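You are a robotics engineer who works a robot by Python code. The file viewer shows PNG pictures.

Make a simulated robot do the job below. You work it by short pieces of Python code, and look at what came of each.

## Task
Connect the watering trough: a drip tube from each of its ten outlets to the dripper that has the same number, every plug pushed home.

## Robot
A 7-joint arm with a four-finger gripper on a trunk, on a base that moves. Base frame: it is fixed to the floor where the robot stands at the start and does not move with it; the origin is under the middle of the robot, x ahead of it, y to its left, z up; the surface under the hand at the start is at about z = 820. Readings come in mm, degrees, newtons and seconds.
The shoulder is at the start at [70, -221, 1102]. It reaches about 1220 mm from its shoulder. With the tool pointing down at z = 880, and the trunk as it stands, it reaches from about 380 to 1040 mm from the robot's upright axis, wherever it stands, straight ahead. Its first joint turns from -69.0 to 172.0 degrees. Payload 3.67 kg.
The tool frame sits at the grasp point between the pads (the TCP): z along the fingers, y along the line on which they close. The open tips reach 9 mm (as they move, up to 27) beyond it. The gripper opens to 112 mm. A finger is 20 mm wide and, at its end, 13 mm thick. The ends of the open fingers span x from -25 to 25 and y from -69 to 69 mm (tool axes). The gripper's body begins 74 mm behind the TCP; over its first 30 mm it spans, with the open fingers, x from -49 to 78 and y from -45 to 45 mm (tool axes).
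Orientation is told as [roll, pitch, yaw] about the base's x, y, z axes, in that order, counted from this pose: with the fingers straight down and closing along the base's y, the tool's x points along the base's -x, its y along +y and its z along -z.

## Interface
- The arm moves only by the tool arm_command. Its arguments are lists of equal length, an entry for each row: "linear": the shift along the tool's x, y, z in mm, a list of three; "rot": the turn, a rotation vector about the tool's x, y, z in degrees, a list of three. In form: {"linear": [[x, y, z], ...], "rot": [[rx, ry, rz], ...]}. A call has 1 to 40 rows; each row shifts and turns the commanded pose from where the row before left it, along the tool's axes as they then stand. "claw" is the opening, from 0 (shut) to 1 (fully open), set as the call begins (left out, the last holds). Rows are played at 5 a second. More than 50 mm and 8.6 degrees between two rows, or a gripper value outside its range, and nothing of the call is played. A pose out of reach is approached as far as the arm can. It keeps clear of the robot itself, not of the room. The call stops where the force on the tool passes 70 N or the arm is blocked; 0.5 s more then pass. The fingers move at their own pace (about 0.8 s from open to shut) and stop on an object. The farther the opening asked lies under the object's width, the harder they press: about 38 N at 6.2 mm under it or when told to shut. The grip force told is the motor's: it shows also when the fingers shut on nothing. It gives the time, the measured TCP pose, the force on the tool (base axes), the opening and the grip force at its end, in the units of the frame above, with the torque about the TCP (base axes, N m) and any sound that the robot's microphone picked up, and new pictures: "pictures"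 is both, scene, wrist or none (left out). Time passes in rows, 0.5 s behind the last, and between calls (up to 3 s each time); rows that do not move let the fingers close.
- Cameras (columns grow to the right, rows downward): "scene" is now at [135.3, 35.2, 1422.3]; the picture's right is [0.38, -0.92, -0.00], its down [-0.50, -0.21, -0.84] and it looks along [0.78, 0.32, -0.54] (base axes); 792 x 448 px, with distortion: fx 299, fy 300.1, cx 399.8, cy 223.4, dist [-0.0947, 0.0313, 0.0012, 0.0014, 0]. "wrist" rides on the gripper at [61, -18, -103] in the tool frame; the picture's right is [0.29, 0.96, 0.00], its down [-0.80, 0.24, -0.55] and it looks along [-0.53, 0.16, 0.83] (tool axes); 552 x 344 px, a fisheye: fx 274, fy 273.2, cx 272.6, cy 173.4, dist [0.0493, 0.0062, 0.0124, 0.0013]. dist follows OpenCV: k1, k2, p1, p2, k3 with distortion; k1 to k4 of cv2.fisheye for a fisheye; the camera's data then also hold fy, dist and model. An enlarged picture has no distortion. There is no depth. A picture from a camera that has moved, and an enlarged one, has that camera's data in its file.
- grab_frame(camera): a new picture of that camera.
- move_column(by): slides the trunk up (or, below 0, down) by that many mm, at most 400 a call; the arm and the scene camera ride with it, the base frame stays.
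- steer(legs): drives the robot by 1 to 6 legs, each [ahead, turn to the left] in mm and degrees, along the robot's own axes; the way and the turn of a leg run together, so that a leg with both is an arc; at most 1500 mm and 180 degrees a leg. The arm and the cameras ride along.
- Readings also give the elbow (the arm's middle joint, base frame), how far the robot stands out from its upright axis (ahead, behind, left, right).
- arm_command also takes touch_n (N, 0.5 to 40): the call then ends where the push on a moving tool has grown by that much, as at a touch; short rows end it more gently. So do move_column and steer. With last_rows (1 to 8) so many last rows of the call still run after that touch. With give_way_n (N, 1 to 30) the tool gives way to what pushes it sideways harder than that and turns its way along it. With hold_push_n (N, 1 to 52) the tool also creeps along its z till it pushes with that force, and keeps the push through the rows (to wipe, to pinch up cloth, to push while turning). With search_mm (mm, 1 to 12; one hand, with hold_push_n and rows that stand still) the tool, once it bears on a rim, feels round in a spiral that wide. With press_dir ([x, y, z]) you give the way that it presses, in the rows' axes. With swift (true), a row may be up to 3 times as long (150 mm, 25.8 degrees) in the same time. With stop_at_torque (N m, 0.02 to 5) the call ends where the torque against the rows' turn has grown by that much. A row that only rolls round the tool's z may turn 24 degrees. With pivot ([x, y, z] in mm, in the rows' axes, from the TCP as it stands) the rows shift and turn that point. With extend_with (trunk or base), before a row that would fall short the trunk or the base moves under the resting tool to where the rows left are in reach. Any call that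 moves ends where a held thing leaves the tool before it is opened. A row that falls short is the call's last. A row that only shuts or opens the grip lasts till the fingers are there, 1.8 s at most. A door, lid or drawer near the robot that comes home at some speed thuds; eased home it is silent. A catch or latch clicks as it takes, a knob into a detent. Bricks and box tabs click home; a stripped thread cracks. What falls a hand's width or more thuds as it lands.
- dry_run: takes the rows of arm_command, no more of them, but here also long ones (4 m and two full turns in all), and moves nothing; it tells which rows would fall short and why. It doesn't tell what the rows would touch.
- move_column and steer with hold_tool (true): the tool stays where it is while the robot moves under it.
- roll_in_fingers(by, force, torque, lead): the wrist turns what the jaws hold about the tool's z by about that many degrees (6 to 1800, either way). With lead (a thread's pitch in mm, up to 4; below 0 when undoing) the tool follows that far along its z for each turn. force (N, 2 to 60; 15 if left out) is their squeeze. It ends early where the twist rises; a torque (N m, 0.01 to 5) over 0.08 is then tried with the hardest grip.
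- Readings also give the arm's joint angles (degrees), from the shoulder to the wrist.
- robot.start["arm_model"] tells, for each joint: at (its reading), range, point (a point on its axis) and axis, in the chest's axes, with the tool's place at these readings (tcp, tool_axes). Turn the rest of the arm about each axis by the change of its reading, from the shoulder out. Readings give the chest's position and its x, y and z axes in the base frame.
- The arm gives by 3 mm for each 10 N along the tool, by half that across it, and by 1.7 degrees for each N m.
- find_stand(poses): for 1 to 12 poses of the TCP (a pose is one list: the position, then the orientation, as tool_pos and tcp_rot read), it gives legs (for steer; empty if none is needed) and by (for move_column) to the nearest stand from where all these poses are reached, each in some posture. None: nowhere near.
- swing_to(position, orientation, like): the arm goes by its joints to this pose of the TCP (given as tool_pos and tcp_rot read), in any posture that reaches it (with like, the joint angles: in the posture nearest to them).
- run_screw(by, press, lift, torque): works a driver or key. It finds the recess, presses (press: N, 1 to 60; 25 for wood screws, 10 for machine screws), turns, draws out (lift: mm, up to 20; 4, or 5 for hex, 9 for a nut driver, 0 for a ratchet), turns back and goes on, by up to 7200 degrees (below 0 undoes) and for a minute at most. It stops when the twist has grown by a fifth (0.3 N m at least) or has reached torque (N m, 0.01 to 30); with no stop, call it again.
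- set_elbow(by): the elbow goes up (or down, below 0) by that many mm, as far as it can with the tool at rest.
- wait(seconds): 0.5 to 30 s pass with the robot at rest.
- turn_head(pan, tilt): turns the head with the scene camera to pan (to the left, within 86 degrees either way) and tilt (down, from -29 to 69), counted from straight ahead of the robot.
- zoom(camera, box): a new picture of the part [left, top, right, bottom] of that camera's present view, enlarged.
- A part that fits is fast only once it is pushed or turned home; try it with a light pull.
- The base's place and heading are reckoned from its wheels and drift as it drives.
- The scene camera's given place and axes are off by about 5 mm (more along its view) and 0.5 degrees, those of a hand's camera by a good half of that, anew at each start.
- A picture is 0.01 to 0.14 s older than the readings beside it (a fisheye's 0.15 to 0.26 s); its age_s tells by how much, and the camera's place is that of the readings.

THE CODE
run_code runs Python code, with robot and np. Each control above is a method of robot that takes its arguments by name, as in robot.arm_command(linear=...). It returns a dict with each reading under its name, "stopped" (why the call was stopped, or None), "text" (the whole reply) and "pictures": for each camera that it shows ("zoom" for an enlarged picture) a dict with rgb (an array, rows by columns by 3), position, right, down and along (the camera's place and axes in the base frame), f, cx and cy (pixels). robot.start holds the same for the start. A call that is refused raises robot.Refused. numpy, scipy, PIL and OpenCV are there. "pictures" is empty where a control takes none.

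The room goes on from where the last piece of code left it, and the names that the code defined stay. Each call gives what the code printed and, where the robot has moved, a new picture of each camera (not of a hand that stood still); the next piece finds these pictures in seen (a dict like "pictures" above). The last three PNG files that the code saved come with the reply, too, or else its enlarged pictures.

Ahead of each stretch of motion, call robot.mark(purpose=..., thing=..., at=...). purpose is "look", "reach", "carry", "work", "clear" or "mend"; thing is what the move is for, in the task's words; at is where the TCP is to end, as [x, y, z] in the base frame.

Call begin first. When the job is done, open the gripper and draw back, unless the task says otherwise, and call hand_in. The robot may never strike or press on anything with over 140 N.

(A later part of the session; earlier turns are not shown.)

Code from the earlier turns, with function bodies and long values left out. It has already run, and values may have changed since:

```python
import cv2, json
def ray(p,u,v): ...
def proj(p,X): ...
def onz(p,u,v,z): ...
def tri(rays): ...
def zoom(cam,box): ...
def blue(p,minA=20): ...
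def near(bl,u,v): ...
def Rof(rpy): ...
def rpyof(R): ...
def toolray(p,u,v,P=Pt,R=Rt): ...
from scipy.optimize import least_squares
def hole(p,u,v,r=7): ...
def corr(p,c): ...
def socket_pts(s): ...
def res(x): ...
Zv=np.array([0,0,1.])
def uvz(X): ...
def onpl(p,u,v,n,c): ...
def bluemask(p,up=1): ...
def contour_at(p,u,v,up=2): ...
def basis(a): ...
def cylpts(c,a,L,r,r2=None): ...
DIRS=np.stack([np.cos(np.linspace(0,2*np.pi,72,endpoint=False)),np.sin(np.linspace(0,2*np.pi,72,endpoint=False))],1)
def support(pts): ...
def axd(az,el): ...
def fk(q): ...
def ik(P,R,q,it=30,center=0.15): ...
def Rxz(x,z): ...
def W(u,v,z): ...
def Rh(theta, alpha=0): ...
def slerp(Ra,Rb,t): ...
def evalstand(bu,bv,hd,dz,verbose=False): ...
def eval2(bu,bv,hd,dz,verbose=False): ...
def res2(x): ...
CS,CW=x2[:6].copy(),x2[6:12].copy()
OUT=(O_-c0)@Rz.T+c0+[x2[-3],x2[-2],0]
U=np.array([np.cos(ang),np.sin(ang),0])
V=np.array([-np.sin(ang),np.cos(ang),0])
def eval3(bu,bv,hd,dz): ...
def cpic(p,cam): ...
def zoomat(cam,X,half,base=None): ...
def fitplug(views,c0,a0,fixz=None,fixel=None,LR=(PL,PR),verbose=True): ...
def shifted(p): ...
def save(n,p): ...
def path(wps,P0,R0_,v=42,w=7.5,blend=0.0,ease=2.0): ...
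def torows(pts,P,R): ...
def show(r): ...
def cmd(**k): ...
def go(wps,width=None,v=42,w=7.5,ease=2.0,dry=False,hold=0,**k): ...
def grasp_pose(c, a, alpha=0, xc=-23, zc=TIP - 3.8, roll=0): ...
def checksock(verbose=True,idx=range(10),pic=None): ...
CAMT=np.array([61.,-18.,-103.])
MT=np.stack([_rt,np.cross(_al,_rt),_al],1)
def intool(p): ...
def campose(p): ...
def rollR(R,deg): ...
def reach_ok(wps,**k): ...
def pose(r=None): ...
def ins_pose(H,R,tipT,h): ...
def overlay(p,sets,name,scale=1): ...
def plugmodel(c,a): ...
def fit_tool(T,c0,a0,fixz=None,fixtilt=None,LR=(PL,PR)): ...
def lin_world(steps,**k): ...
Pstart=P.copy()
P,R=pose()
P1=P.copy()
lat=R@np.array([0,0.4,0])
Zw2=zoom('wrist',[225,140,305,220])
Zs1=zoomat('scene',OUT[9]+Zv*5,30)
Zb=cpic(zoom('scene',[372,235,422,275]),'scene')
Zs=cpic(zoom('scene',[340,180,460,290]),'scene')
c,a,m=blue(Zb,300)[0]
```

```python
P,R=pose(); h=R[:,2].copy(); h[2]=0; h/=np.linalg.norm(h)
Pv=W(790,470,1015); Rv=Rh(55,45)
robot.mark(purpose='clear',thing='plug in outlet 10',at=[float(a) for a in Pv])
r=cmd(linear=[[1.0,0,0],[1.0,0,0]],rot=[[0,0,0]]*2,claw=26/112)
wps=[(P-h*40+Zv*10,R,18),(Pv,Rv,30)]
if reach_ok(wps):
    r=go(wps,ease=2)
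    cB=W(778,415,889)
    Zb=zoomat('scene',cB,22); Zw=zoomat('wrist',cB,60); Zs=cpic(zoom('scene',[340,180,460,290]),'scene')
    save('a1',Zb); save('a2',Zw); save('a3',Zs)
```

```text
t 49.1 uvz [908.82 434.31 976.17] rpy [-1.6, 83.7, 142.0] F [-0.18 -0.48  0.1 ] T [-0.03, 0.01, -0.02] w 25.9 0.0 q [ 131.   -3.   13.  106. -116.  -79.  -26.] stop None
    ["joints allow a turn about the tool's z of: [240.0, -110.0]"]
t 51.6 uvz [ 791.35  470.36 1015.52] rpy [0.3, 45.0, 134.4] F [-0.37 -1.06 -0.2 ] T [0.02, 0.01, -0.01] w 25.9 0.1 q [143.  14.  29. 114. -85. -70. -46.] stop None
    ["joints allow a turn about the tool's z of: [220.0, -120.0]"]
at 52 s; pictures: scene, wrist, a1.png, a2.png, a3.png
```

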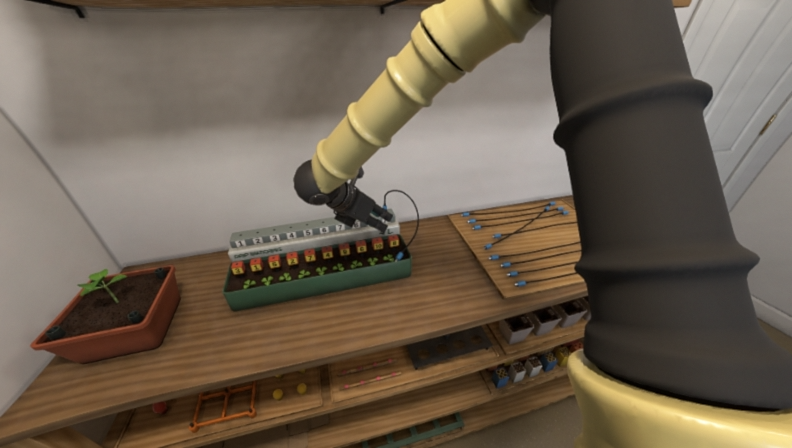

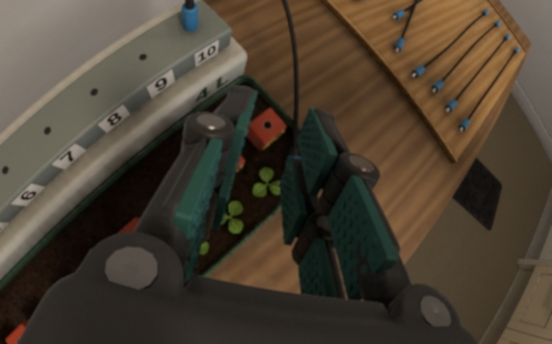

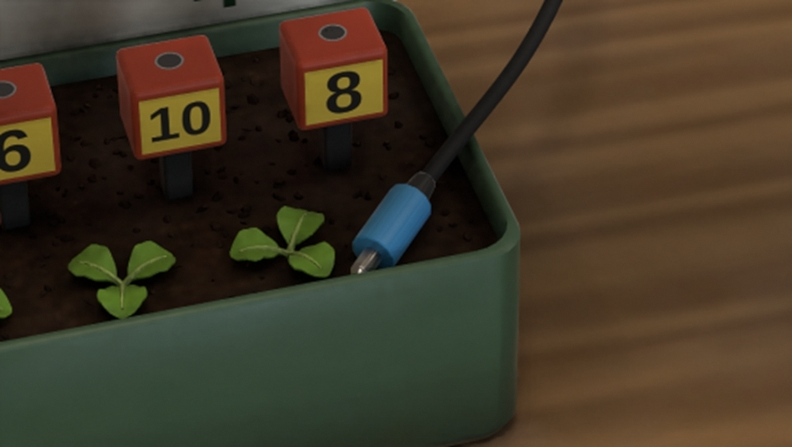

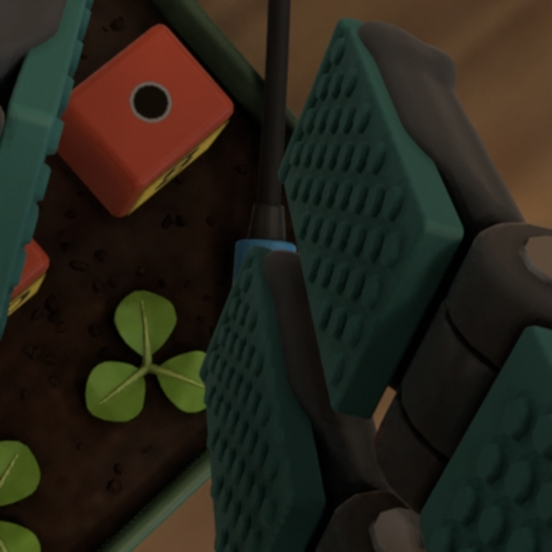

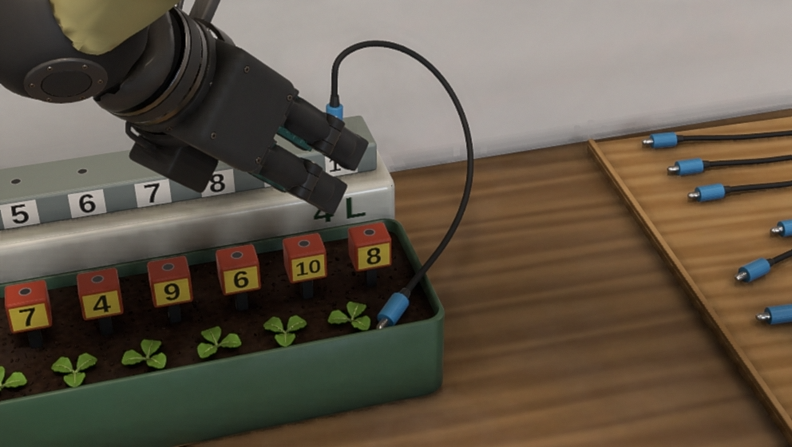

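```python
P,R=pose()
def wworld(p,P=None,R=None):  # wrist picture placed by the best tool pose
    if P is None: P,R=pose()
    q=dict(p); q['position']=P+R@CAMT; q['right'],q['down'],q['along']=(R@MT).T; return corr(q,CW)
Ww=wworld(Zw)
X1,e=tri([ray(Zb,427,177),ray(Ww,268,206)]); print('relief end',uvz(X1),e)
X2,e=tri([ray(Zb,415,196),ray(Ww,266,245)]); print('rear face',uvz(X2),e)
print('dripper hole check',uvz(tri([ray(Zb,333,33),ray(Ww,151,102)])[0]),tri([ray(Zb,333,33),ray(Ww,151,102)])[1])
print('seedling',uvz(tri([ray(Zb,291,252),ray(Ww,148,368)])[0]))
o,d=ray(Zb,356,269)
for L in (42,44):
    b=(o-X1)@d; cc=(o-X1)@(o-X1)-L*L; ts=[-b-np.sqrt(b*b-cc),-b+np.sqrt(b*b-cc)]; print([uvz(o+d*t) for t in ts])
print('rim',[uvz(onz(Zb,*q,889)) for q in [(300,278),(300,287),(470,140),(477,135),(515,235)]])
print('dripper corners',[uvz(onz(Ww,*q,925)) for q in [(163,25),(233,110),(120,180)]])
# -x box of the gripper
for uv in [(128,158),(205,190),(215,162),(135,130),(215,170),(250,160)]:
    o,d=toolray(Zs,*uv,P,R); print(uv,[ (o+d*(y-o[1])/d[1]).round(0) for y in (0,20,45)])
Zw3=zoom('wrist',[150,0,330,180])
```

```text
relief end [790.77 403.32 891.87] [0.79, 0.79]
rear face [784.82 408.79 890.88] [1.1, 1.1]
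dripper hole check [818.84 421.58 925.43] [0.24, 0.24]
seedling [781.76 444.39 882.29]
[array([759.56, 431.43, 891.61]), array([801.  , 420.62, 854.99])]
[array([757.43, 431.98, 893.5 ]), array([803.13, 420.06, 853.11])]
rim [array([763.18, 445.91, 889.  ]), array([759.66, 446.81, 889.  ]), array([807.08, 385.16, 889.  ]), array([808.71, 382.59, 889.  ]), array([763.99, 385.66, 889.  ])]
dripper corners [array([828.5 , 409.85, 925.  ]), array([808.17, 410.54, 925.  ]), array([811.56, 435.99, 925.  ])]
(128, 158) [array([ -48.,    0., -135.]), array([ -48.,   20., -157.]), array([ -48.,   45., -183.])]
(205, 190) [array([-46.,   0., -68.]), array([-46.,  20., -92.]), array([ -46.,   45., -122.])]
(215, 162) [array([-29.,   0., -71.]), array([-30.,  20., -95.]), array([ -31.,   45., -125.])]
(135, 130) [array([ -34.,    0., -140.]), array([ -34.,   20., -161.]), array([ -34.,   45., -187.])]
(215, 170) [array([-34.,   0., -68.]), array([-34.,  20., -92.]), array([ -34.,   45., -122.])]
(250, 160) [array([-19.,   0., -43.]), array([-20.,  20., -69.]), array([ -21.,   45., -100.])]
at 52 s; pictures: 107_zoom.png
```

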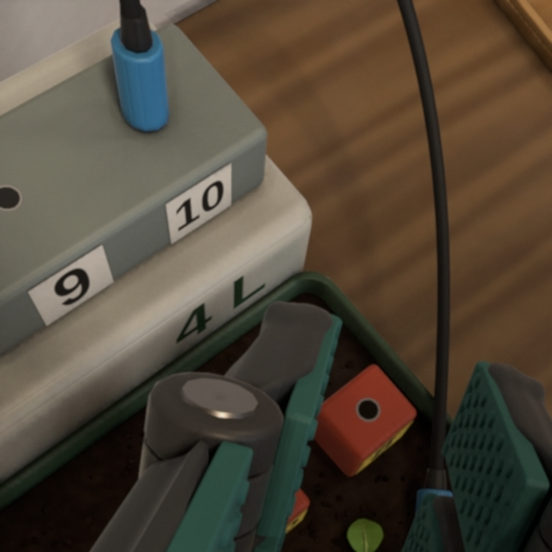

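```python
from scipy.interpolate import splprep, splev
def curve(pts,n=200):
    pts=np.array(pts,float); tck,_=splprep(pts.T,s=0,k=min(3,len(pts)-1)); return np.array(splev(np.linspace(0,1,n),tck)).T
cs=curve([(410,290),(432,262),(455,226),(468,190),(470,150),(461,108),(438,72),(405,49),(375,43),(347,52),(336,75),(335,97)])
Ww3=wworld(Zw3)
for uv in [(436,470),(441,380),(442,300),(441,220),(433,140),(420,60),(406,0)]:
    rw=ray(Ww3,*uv); best=min(((tri([rw,ray(Zs,*q)]),q) for q in cs[:120]),key=lambda t:t[0][1][0])
    print(uv,best[1].round(),uvz(best[0][0]).round(1),best[0][1])
```

```text
(436, 470) [410. 290.] [790.8 402.  891. ] [1.71, 1.71]
(441, 380) [431. 264.] [815.  378.2 891.6] [0.24, 0.24]
(442, 300) [448. 238.] [837.9 357.3 894.1] [0.06, 0.06]
(441, 220) [462. 210.] [860.7 339.1 900.4] [0.21, 0.21]
(433, 140) [470. 179.] [883.2 326.  910.5] [0.05, 0.05]
(420, 60) [470. 150.] [903.5 319.1 923.6] [0.23, 0.23]
(406, 0) [467. 126.] [916.5 318.1 936.3] [0.26, 0.26]
at 52 s; pictures: none, as the robot has not moved
```

```python
Q=W(848,349,896.5); Rq=Rh(40,50); qT=np.array([-19,0,20.5])
Pq=Q-Rq@qT
robot.mark(purpose='mend',thing='drip tube of outlet 10, its free plug caught in the trough',at=[float(a) for a in Pq])
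wps=[(Pq-Rq[:,2]*25+Zv*30,Rq,30),(Pq,Rq,15)]
if reach_ok(wps):
    r=go(wps,ease=2,width=22,touch_n=5)
    Zb=zoomat('scene',Q+Zv*15,30); Zw=zoomat('wrist',Q,70); save('a1',Zb); save('a2',Zw); print(proj(Zw,Q))
```

```text
t 59.0 uvz [847.42 347.16 923.63] rpy [0.3, 39.9, 149.2] F [-0.57 -0.42 -0.6 ] T [0.0, -0.02, -0.01] w 21.9 0.0 q [ 139.   27.   20.  114. -105.  -54.  -57.] stop None
    ["joints allow a turn about the tool's z of: [240.0, -120.0]"]
[[280.28 276.84]]
at 59 s; pictures: scene, wrist, a1.png, a2.png
```

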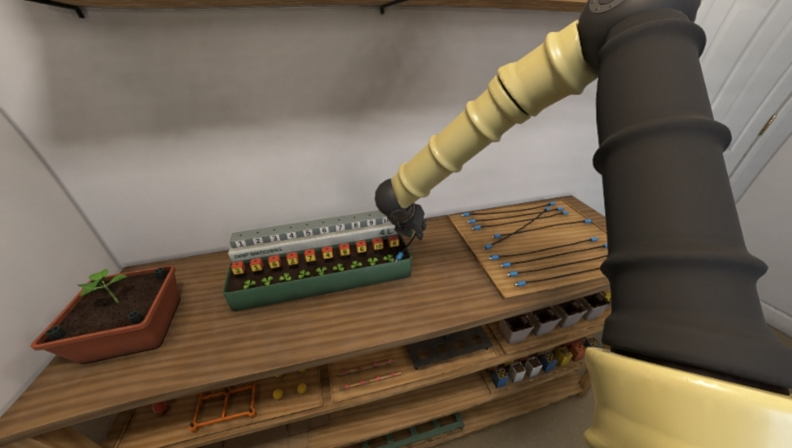

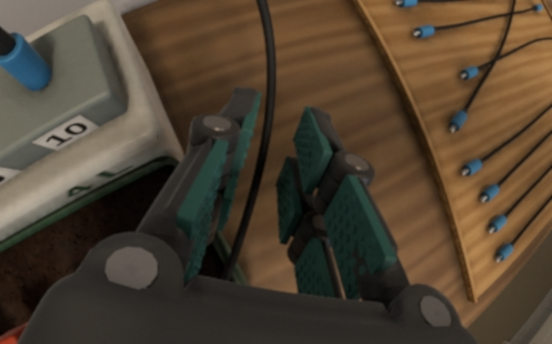

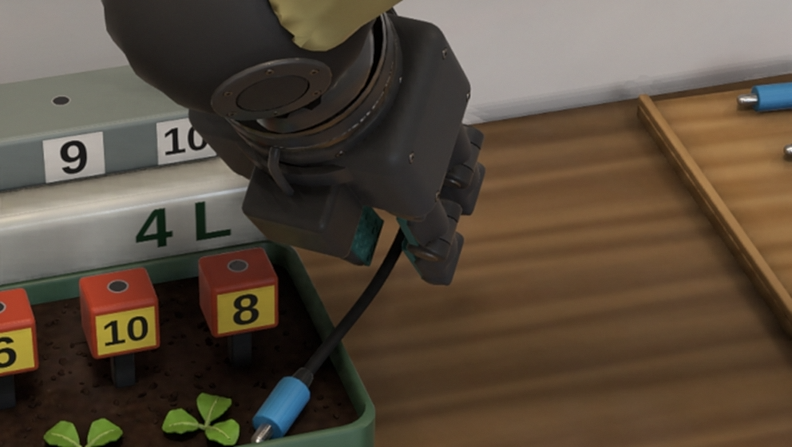

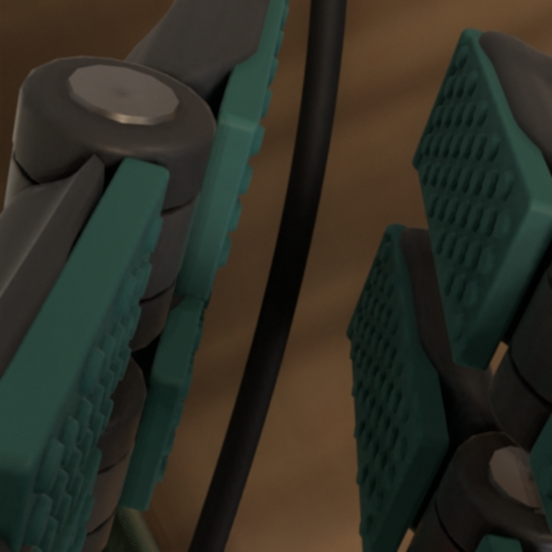

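```python
r=cmd(linear=[[0,0,0]],rot=[[0,0,0]],claw=1/112)
def at(Q,R,t): return (Q-R@t,R)
wps=[at(W(842,347,932),Rq,qT)+(18,),at(W(772,385,948),Rh(28,38),qT)+(25,),at(W(752,408,937),Rh(20,8),qT)+(20,)]
robot.mark(purpose='mend',thing='free plug of the tube of outlet 10, onto the table',at=[float(a) for a in wps[-1][0]])
if reach_ok(wps):
    r=go(wps,ease=2)
    Zs=cpic(zoom('scene',[310,170,470,330]),'scene')
```

```text
t 59.7 uvz [847.19 347.63 923.98] rpy [0.2, 39.9, 149.2] F [-0.95 -0.86  0.2 ] T [-0.01, 0.0, -0.01] w 3.8 37.5 q [ 139.   27.   20.  114. -105.  -54.  -57.] stop None
    ['mean force: [0.12, 0.2, 0.12]', "joints allow a turn about the tool's z of: [240.0, -120.0]"]
t 62.6 uvz [734.73 415.38 957.62] rpy [-1.8, 82.1, 166.9] F [0.77 0.39 0.5 ] T [0.04, -0.04, -0.02] w 3.8 38.4 q [ 135.   16.   17.  138. -152.  -94.  -20.] stop None
    ["joints allow a turn about the tool's z of: [210.0, -80.0]"]
at 63 s; pictures: scene, wrist, 121_zoom.png
```

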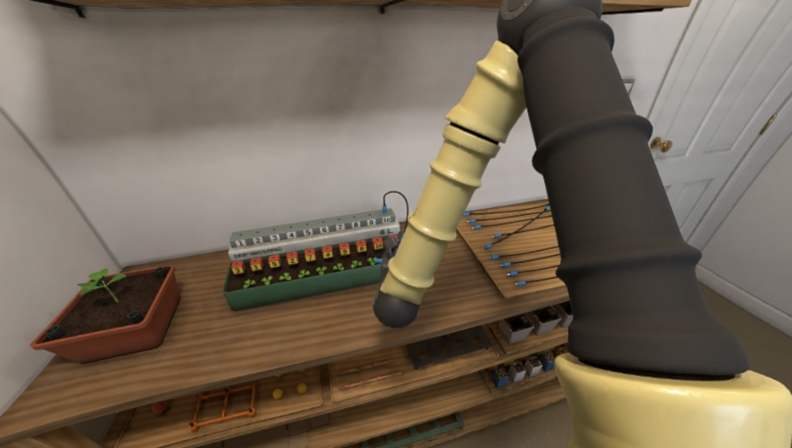

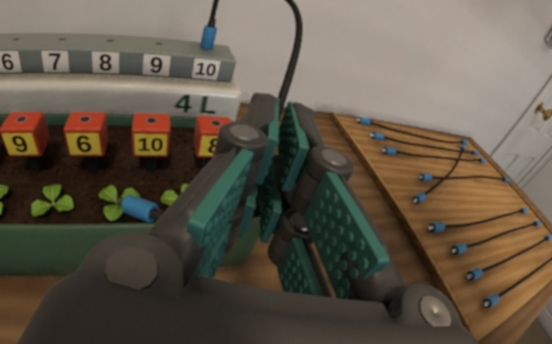

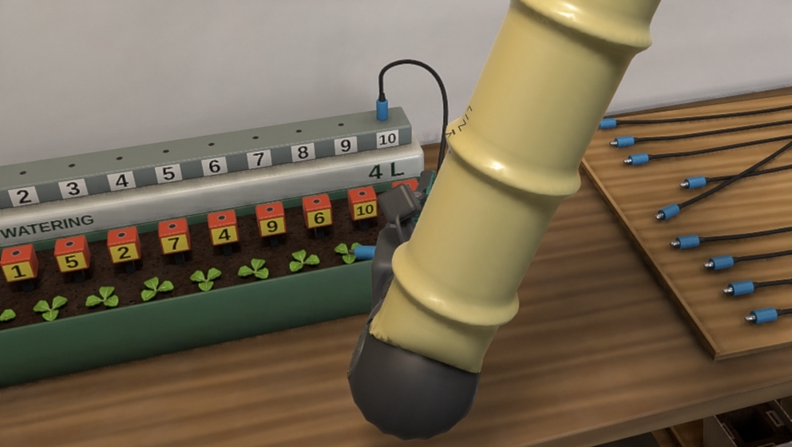

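```python
Zb=cpic(zoom('scene',[355,240,410,285]),'scene'); Zw=wworld(zoom('wrist',[95,150,215,270])); Zw4=wworld(zoom('wrist',[170,0,370,260]))
bb=blue(Zb,100); bw_=blue(Zw,100); print([b[0] for b in bb],[b[0] for b in bw_])
X,e=tri([ray(Zb,*bb[0][0]),ray(Zw,*bw_[0][0])]); print(uvz(X),e)
```

```text
[array([354.86, 206.98])] [array([234.44, 251.4 ])]
[769.01 475.98 891.37] [1.5, 1.5]
at 63 s; pictures: 123_zoom.png, 124_zoom.png, 125_zoom.png
```

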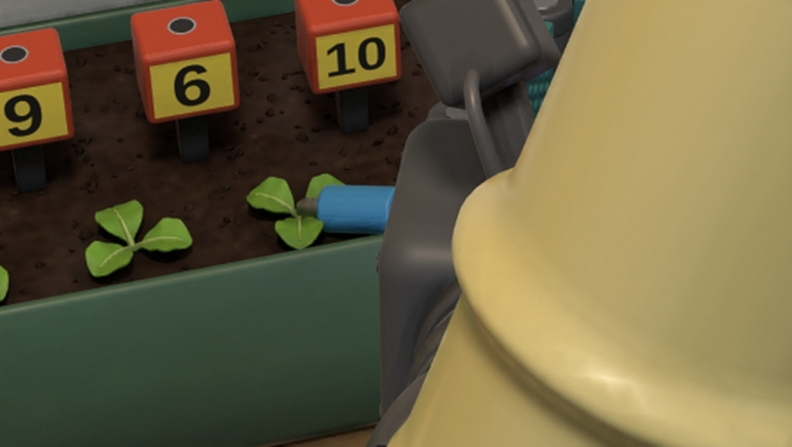

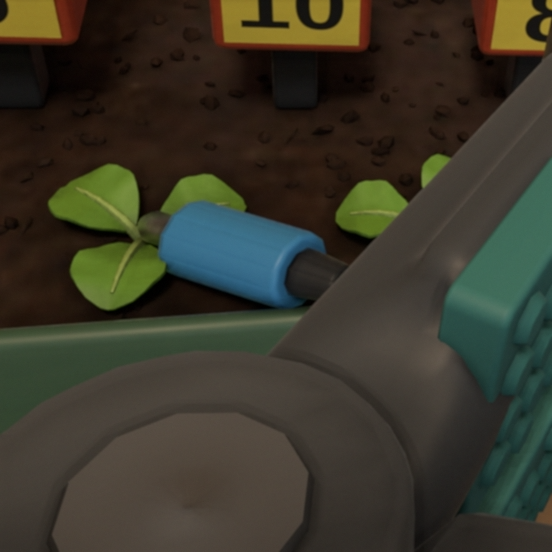

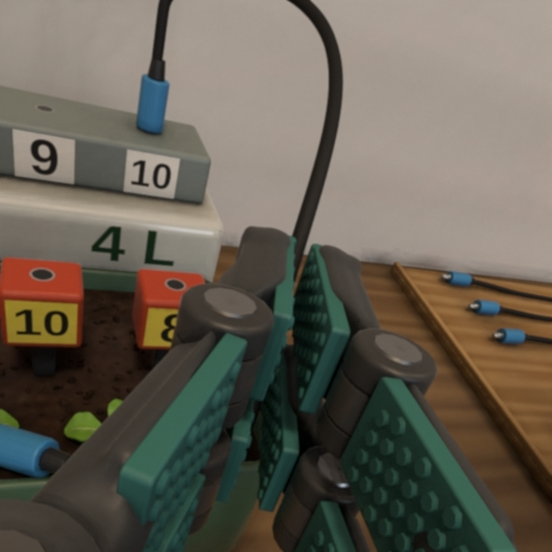

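```python
wps=[at(W(745,432,1012),Rh(28,14),qT)+(22,),at(W(725,425,1008),Rh(30,16),qT)+(15,)]
robot.mark(purpose='mend',thing='free plug of the tube of outlet 10, onto the table',at=[float(a) for a in at(W(735,420,930),Rh(30,16),qT)[0]])
if reach_ok(wps):
    r=go(wps,ease=2)
    Zs=cpic(zoom('scene',[310,170,470,330]),'scene')
```

```text
t 64.6 uvz [ 712.6   431.67 1032.67] rpy [0.2, 74.1, 159.1] F [0.33 0.15 0.  ] T [0.01, 0.01, -0.03] w 3.8 37.9 q [ 146.   18.   26.  139. -129.  -86.  -29.] stop None
    ["joints allow a turn about the tool's z of: [230.0, -120.0]"]
at 65 s; pictures: scene, wrist, 129_zoom.png
```

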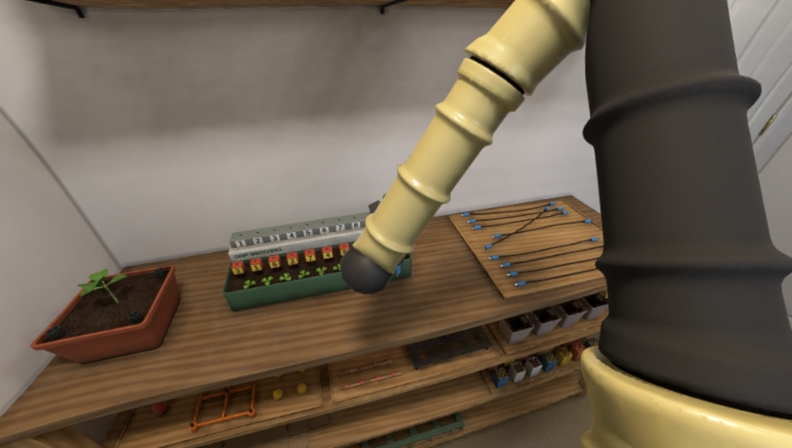

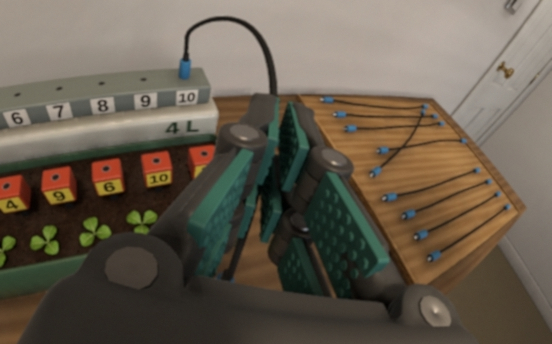

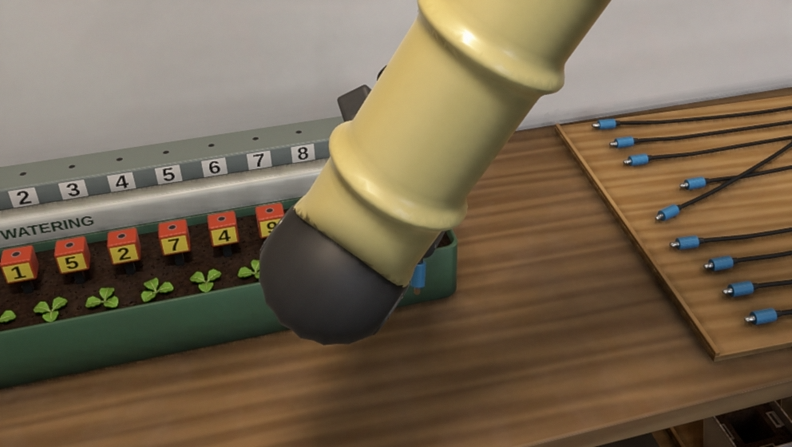

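```python
for z in (905,915,925): print(z,uvz(onz(Zs,419,276,z)))
wps=[at(W(728,422,945),Rh(30,18),qT)+(22,),at(W(738,418,908),Rh(30,24),qT)+(14,)]
if reach_ok(wps):
    r=go(wps,ease=2)
    Zs=cpic(zoom('scene',[310,170,470,330]),'scene')
```

```text
905 [709.51 438.98 905.  ]
915 [698.87 441.86 915.  ]
925 [688.24 444.73 925.  ]
t 66.6 uvz [729.53 423.38 932.9 ] rpy [-1.1, 65.8, 158.1] F [0.73 0.8  0.3 ] T [0.01, 0.02, 0.02] w 3.8 37.8 q [ 136.   19.   24.  135. -133.  -82.  -26.] stop None
    ["joints allow a turn about the tool's z of: [240.0, -110.0]"]
at 67 s; pictures: scene, wrist, 134_zoom.png
```

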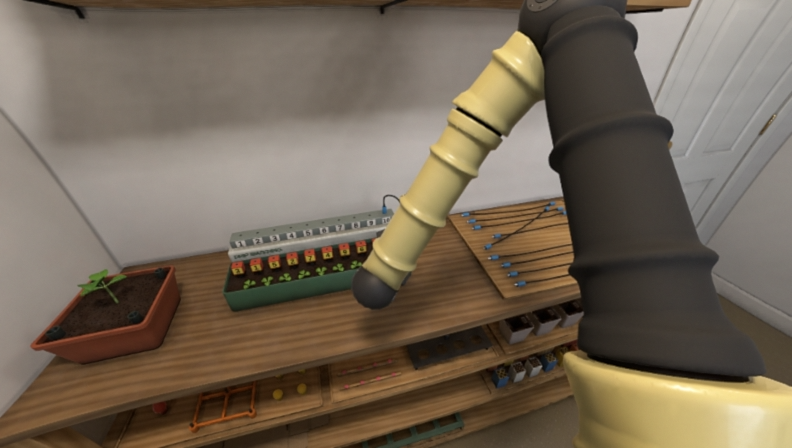

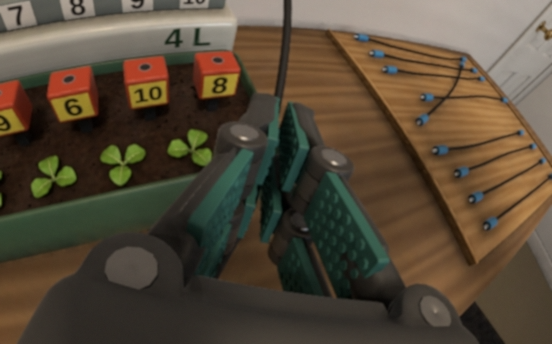

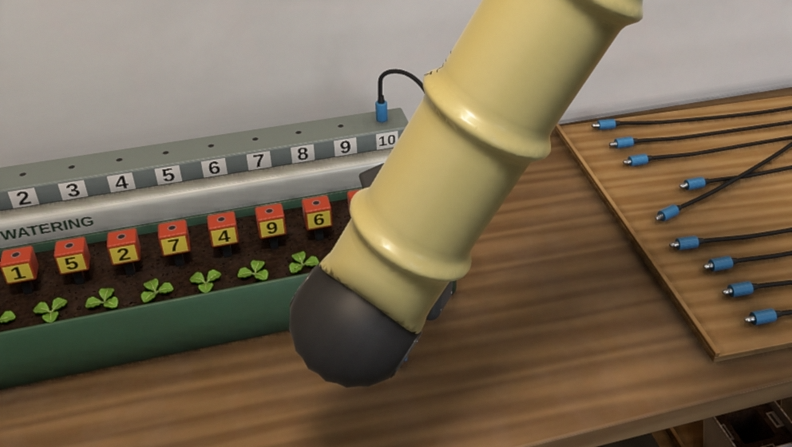

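```python
P,R=pose()
Pv=W(668,452,925); Rv=Rh(28,62)
robot.mark(purpose='reach',thing='free plug of the tube of outlet 10',at=[float(a) for a in W(700,440,860)])
r=cmd(linear=[[0,0,0]],rot=[[0,0,0]],claw=34/112)
wps=[(P-R[:,2]*35+Zv*5,slerp(R,Rv,0.25),20),(Pv,Rv,25)]
if reach_ok(wps):
    r=go(wps,ease=2)
    Zs=cpic(zoom('scene',[310,170,470,330]),'scene')
```

```text
t 67.3 uvz [728.34 424.51 932.71] rpy [-1.0, 65.8, 158.2] F [ 0.19  1.19 -0.2 ] T [0.01, 0.0, -0.02] w 34.0 0.2 q [ 136.   19.   24.  135. -133.  -82.  -26.] stop None
    ['mean force: [0.15, -0.08, -0.23]', "joints allow a turn about the tool's z of: [240.0, -110.0]"]
t 69.5 uvz [669.4  451.1  925.85] rpy [-0.1, 28.2, 160.8] F [ 0.17 -0.23 -0.5 ] T [0.03, -0.01, 0.01] w 34.0 0.0 q [ 143.   32.   30.  134. -100.  -57.  -56.] stop None
    ["joints allow a turn about the tool's z of: [230.0, -120.0]"]
at 69 s; pictures: scene, wrist, 141_zoom.png
```

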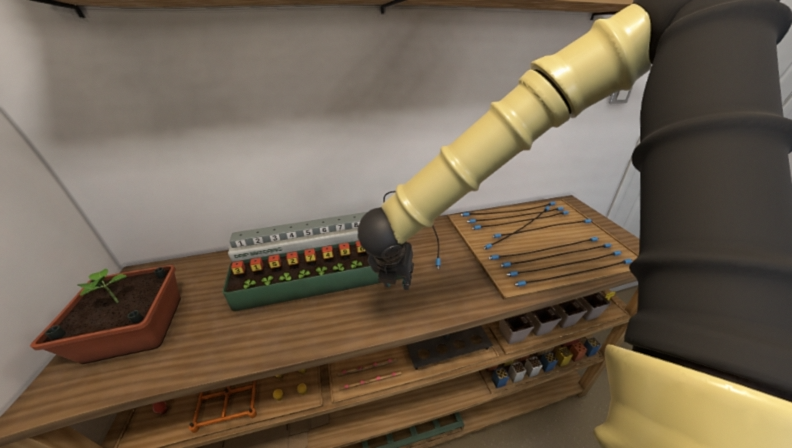

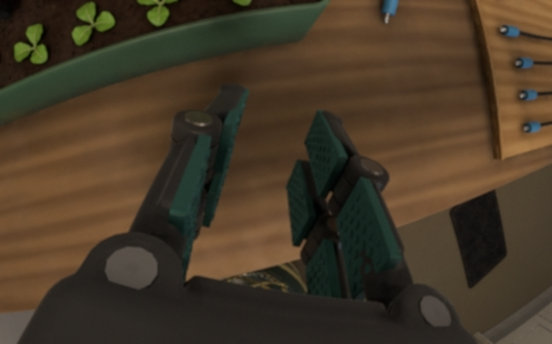

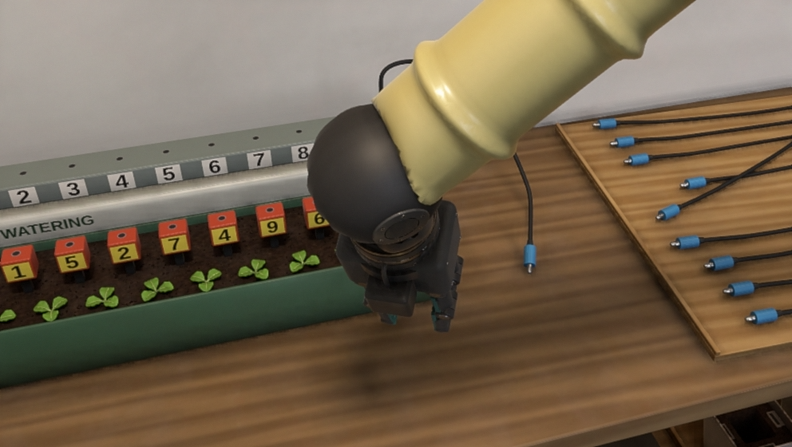

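```python
Zb=cpic(zoom('scene',[412,240,466,276]),'scene'); Zw=wworld(zoom('wrist',[360,0,420,45]))
save('a1',Zb); save('a2',Zw)
print(uvz(onz(Zb,*blue(Zb,100)[0][0],828)))
```

```text
[788.92 292.46 828.  ]
at 69 s; pictures: a1.png, a2.png
```

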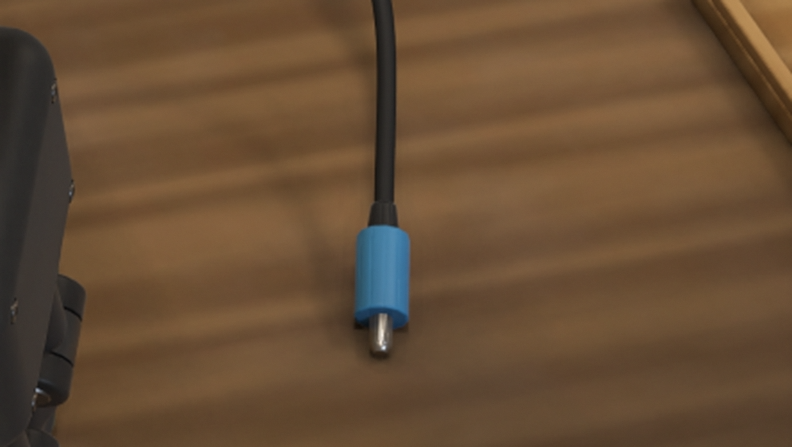

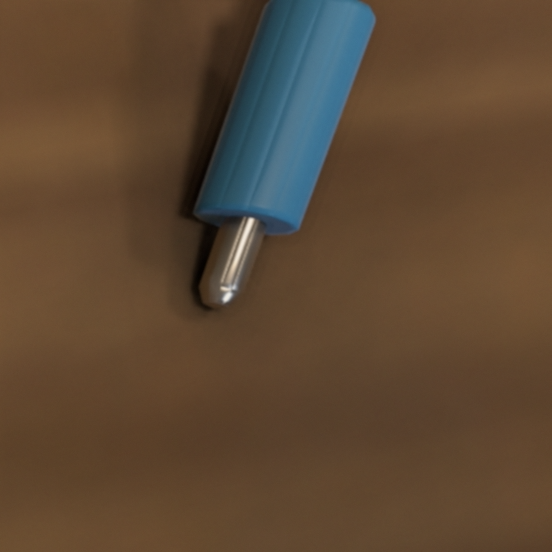

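```python
Xs={}
for n,a,b in [('tipc',(380.5,348),(218,291)),('front',(381,317),(248,220)),('rear',(383.5,235),(321,6))]:
    X,e=tri([ray(Zb,*a),ray(Zw,*b)]); Xs[n]=X; print(n,uvz(X),e)
print(np.linalg.norm(Xs['tipc']-Xs['front']),np.linalg.norm(Xs['rear']-Xs['front']))
aB=Xs['tipc']-Xs['rear']; aB/=np.linalg.norm(aB); print(uvz(aB),np.degrees(np.arcsin(aB[2])))
def widthof(p,a,b,X):
    e1=ray(p,*a)[1]; e2=ray(p,*b)[1]; return np.linalg.norm(e1-e2)*np.linalg.norm(X-p['position'])
print('dia',widthof(Zw,(194,213),(300,230),Xs['front']),widthof(Zb,(355,280),(409.5,281),Xs['front']),'pin',widthof(Zw,(212,245),(256,256),Xs['front']))
cB=(Xs['front']+Xs['rear'])/2
def plugmodel(c,a):
    a=a/np.linalg.norm(a)
    return [(cylpts(c,a,24,6),(255,255,0)),(cylpts(c+a*16.5,a,9,2.5),(255,0,0)),(np.array([c+a*23.5]),(0,255,0)),(cylpts(c-a*16,a,8,3.8,3.0),(255,0,255))]
overlay(Zb,plugmodel(cB,aB),'a1',1.5); overlay(Zw,plugmodel(cB,aB),'a2',1.2)
```

```text
tipc [766.7  302.26 824.8 ] [0.8, 0.8]
front [772.67 299.95 828.91] [0.74, 0.74]
rear [791.73 292.2  836.61] [0.99, 0.99]
7.606758428745748 21.976545300850713
[-0.85  0.34 -0.4 ] -23.64471624475322
dia 12.829184984589494 12.867998425459785 pin 5.548238137472538
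at 69 s; pictures: a1.png, a2.png
```

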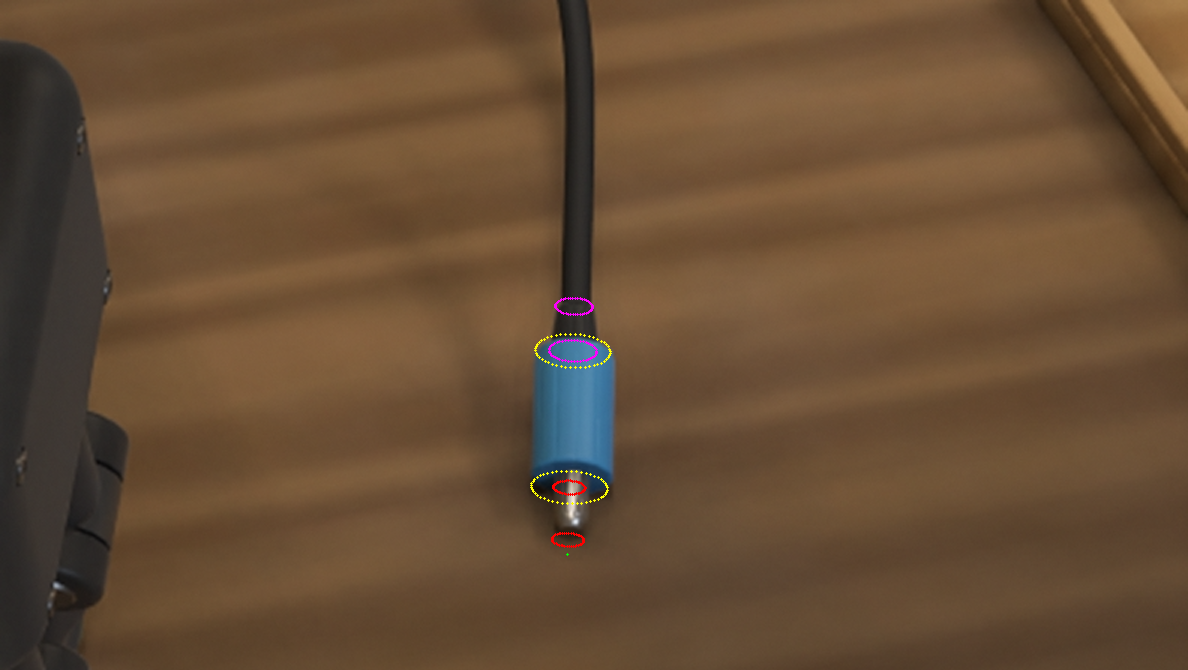

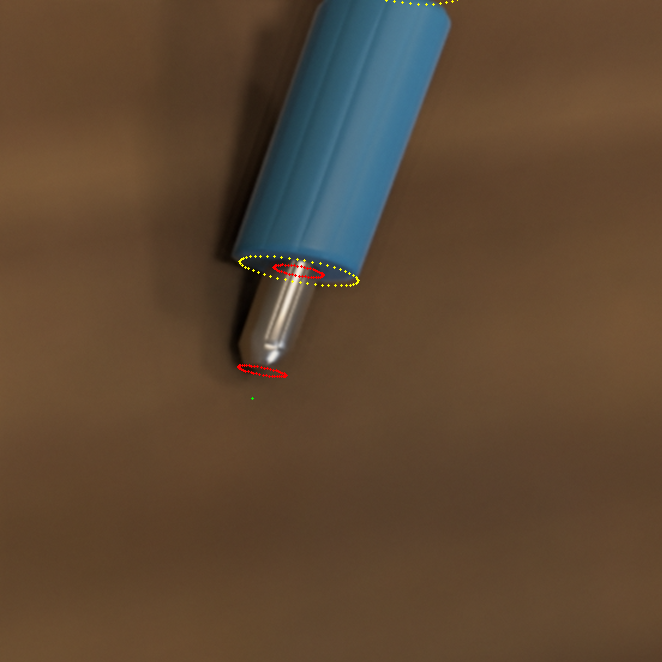

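```python
def plugmodel(c,a):
    a=a/np.linalg.norm(a)
    return [(cylpts(c,a,22,6.4),(255,255,0)),(cylpts(c+a*14.65,a,7.3,2.7),(255,0,0)),(np.array([c+a*21]),(0,255,0)),(cylpts(c-a*15,a,8,3.8,3.0),(255,0,255))]
thB=np.degrees(np.arctan2(aB@V,-(aB@U))); print(thB)
Rg=Rh(thB,80); cTB=np.array([-19.7,0,17.8]); Pg=cB-Rg@cTB
robot.mark(purpose='reach',thing='free plug of the tube of outlet 10',at=[float(a) for a in Pg])
wps=[(Pg-Rg[:,2]*50+aB*10+Zv*8,Rg,30),(Pg-Rg[:,2]*15,Rg,18),(Pg,Rg,8)]
if reach_ok(wps):
    r=go(wps,ease=1.5,width=28)
    Zb=zoomat('scene',cB+Zv*10,22); Zw=zoom('wrist',[215,130,315,230]); Tw=intool(Zw)
    save('a1',Zb); overlay(Tw,plugmodel(cTB,Rg.T@aB),'a2')
```

```text
21.903099692783666
t 72.5 uvz [797.13 290.02 854.48] rpy [0.1, 10.0, 167.0] F [0.54 0.83 0.4 ] T [0.0, -0.01, -0.04] w 27.6 0.1 q [ 135.   48.   24.  109.  -80.  -52. -108.] stop None
    ["joints allow a turn about the tool's z of: [360.0, -60.0]"]
at 72 s; pictures: scene, wrist, a1.png, a2.png
```

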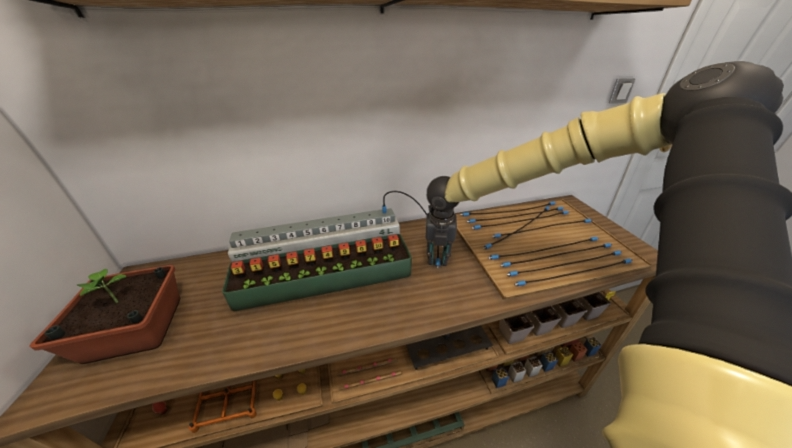

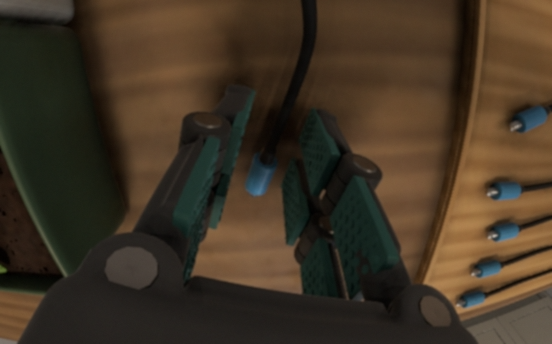

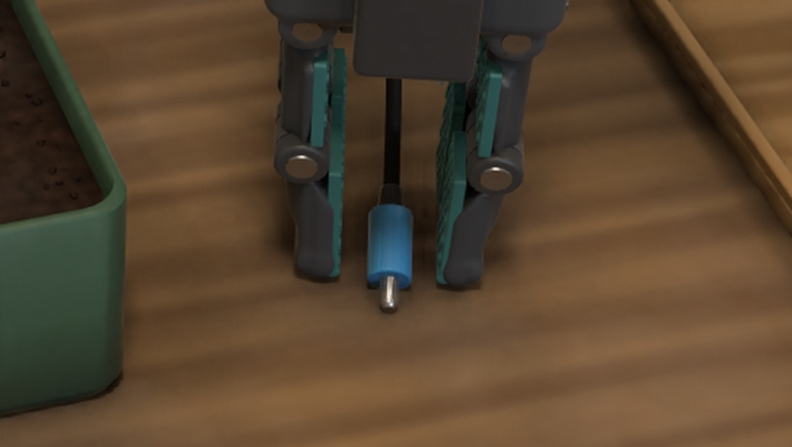

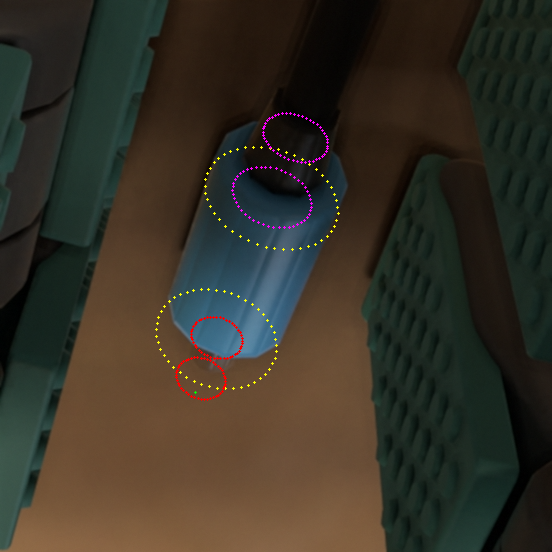

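```python
def bluemask(p,up=1):
    a=p['rgb'].astype(np.float32)
    if up>1: a=cv2.resize(a,None,fx=up,fy=up,interpolation=cv2.INTER_CUBIC)
    a=cv2.GaussianBlur(a,(0,0),1.0*up)
    R_,G_,B_=a[...,0],a[...,1],a[...,2]
    return ((B_-R_)>0.09*(B_+R_)+2)&(B_>G_*1.03)
def bodypts(c,a): return np.vstack([cylpts(c,a,20.6,6.3),cylpts(c,a,22,5.6)])
def totool(p,P,R):
    q=dict(p); q['position']=R.T@(p['position']-P)
    for k in ('right','down','along'): q[k]=R.T@p[k]
    return q
def fit2(views,c0,a0,pri=(),wts=None,verbose=True):
    sps=[support(contour_at(p,*proj(p,c0)[0])) for p in views]
    a0,e,f_=basis(np.array(a0,float)); wts=wts or [1]*len(views); n=len(views)
    def unpack(x):
        a=a0+e*x[3]+f_*x[4]; return x[:3],a/np.linalg.norm(a)
    def f(x):
        c,a=unpack(x); r=[]
        for i,(p,sp) in enumerate(zip(views,sps)):
            sc=np.linalg.norm(c-p['position'])/p['f']
            d=(support(proj(p,bodypts(c,a)))-sp)*sc
            d=d+DIRS@x[5+2*i:7+2*i]+x[5+2*n+i]
            r+=list(d/0.15/3)
            r+=list(x[5+2*i:7+2*i]/wts[i])+[x[5+2*n+i]/0.15]
        for g in pri: r.append(g(c,a))
        return np.array(r)
    s=least_squares(f,np.r_[c0,0,0,np.zeros(3*n)],loss='soft_l1'); c,a=unpack(s.x)
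    if verbose: print('fit',c,a.round(3),'shifts',s.x[5:],'cost',round(s.cost,1))
    return c,a
P,R=pose()
print(uvz(P),uvz(Pg))
c_,a_=fit2([Tw,totool(Zb,P,R)],cTB,R.T@aB,wts=[0.4,1.0])
overlay(Tw,plugmodel(c_,a_),'a2'); overlay(totool(Zb,P,R),plugmodel(c_,a_)+[(np.array([[x,y,26.6] for x in (-25,-5) for y in (-13.8,13.8)]),(0,255,255))],'a1',1.5)
```

```text
[797.13 290.02 854.48] [797.33 289.99 853.71]
fit [-17.72   0.4   19.94] [-0.98 -0.    0.2 ] shifts [ 0.12  0.01 -0.7   0.22 -0.04  0.09] cost 17.7
at 72 s; pictures: a2.png, a1.png
```

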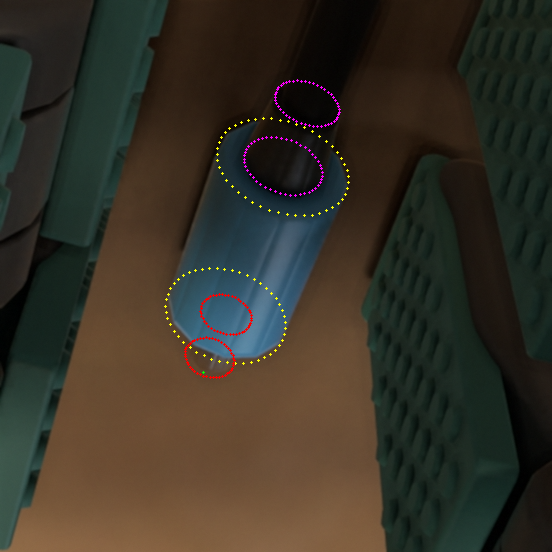

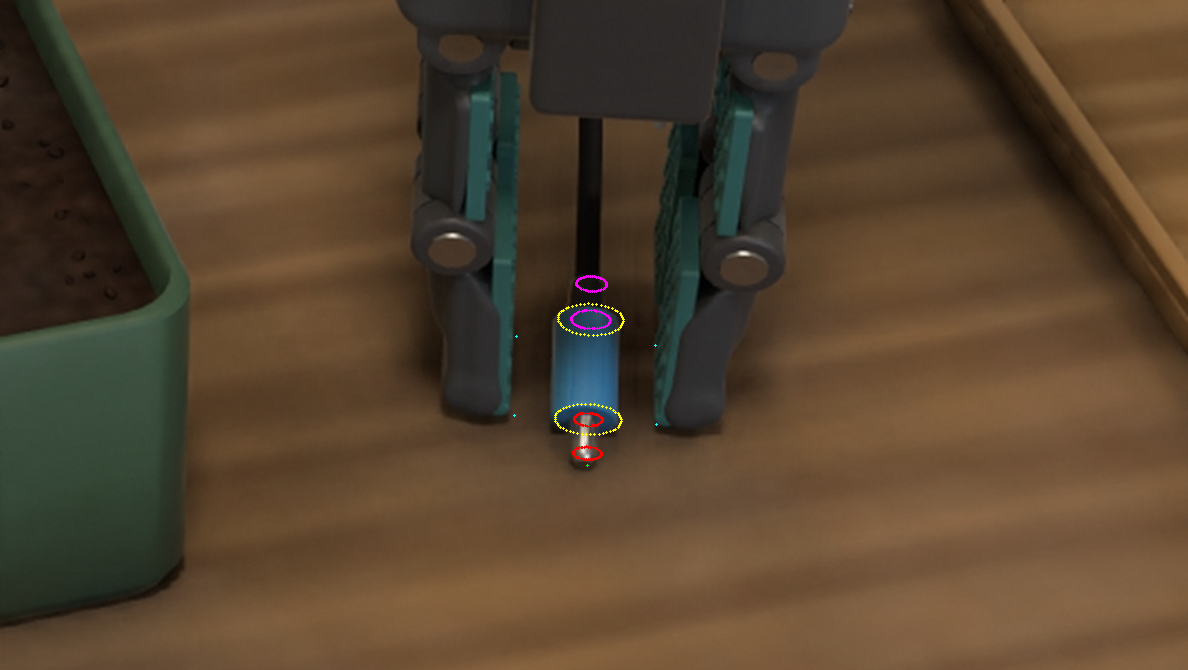

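```python
r=cmd(linear=[[2.0,0.3,0.6]],rot=[[0,0,0]])
r=cmd(linear=[[0,0,0]],rot=[[0,0,0]],claw=4/112)
P,R=pose(); Zb=zoomat('scene',cB+Zv*10,22); Zw=zoom('wrist',[215,130,315,230]); Tw=intool(Zw)
cT,aT=fit2([totool(Zb,P,R)],c_-[2,0.3,0.6],a_,pri=[lambda c,a:(c[0]-c_[0]+2)/0.7,lambda c,a:(a[2]-a_[2])/0.02])
overlay(Tw,plugmodel(c_-[2,0.3,0.6],a_),'a2'); save('a1',Zb)
```

```text
t 73.0 uvz [799.93 288.62 852.99] rpy [0.0, 10.0, 167.0] F [-0.43 -0.14 -0.1 ] T [-0.01, 0.02, 0.02] w 27.6 0.1 q [ 135.   48.   24.  109.  -80.  -52. -108.] stop None
    ["joints allow a turn about the tool's z of: [360.0, -60.0]"]
t 73.7 uvz [799.79 288.88 853.1 ] rpy [0.0, 9.9, 167.0] F [1.1  0.54 0.  ] T [-0.01, -0.01, -0.01] w 12.8 28.1 q [ 135.   48.   24.  109.  -80.  -52. -108.] stop None
    ['mean force: [-0.07, 0.15, 0.19]', "joints allow a turn about the tool's z of: [360.0, -60.0]"]
fit [-19.76   0.21  19.56] [-0.98 -0.01  0.2 ] shifts [-0.    0.07  0.  ] cost 37.6
at 74 s; pictures: scene, wrist, a2.png, a1.png
```

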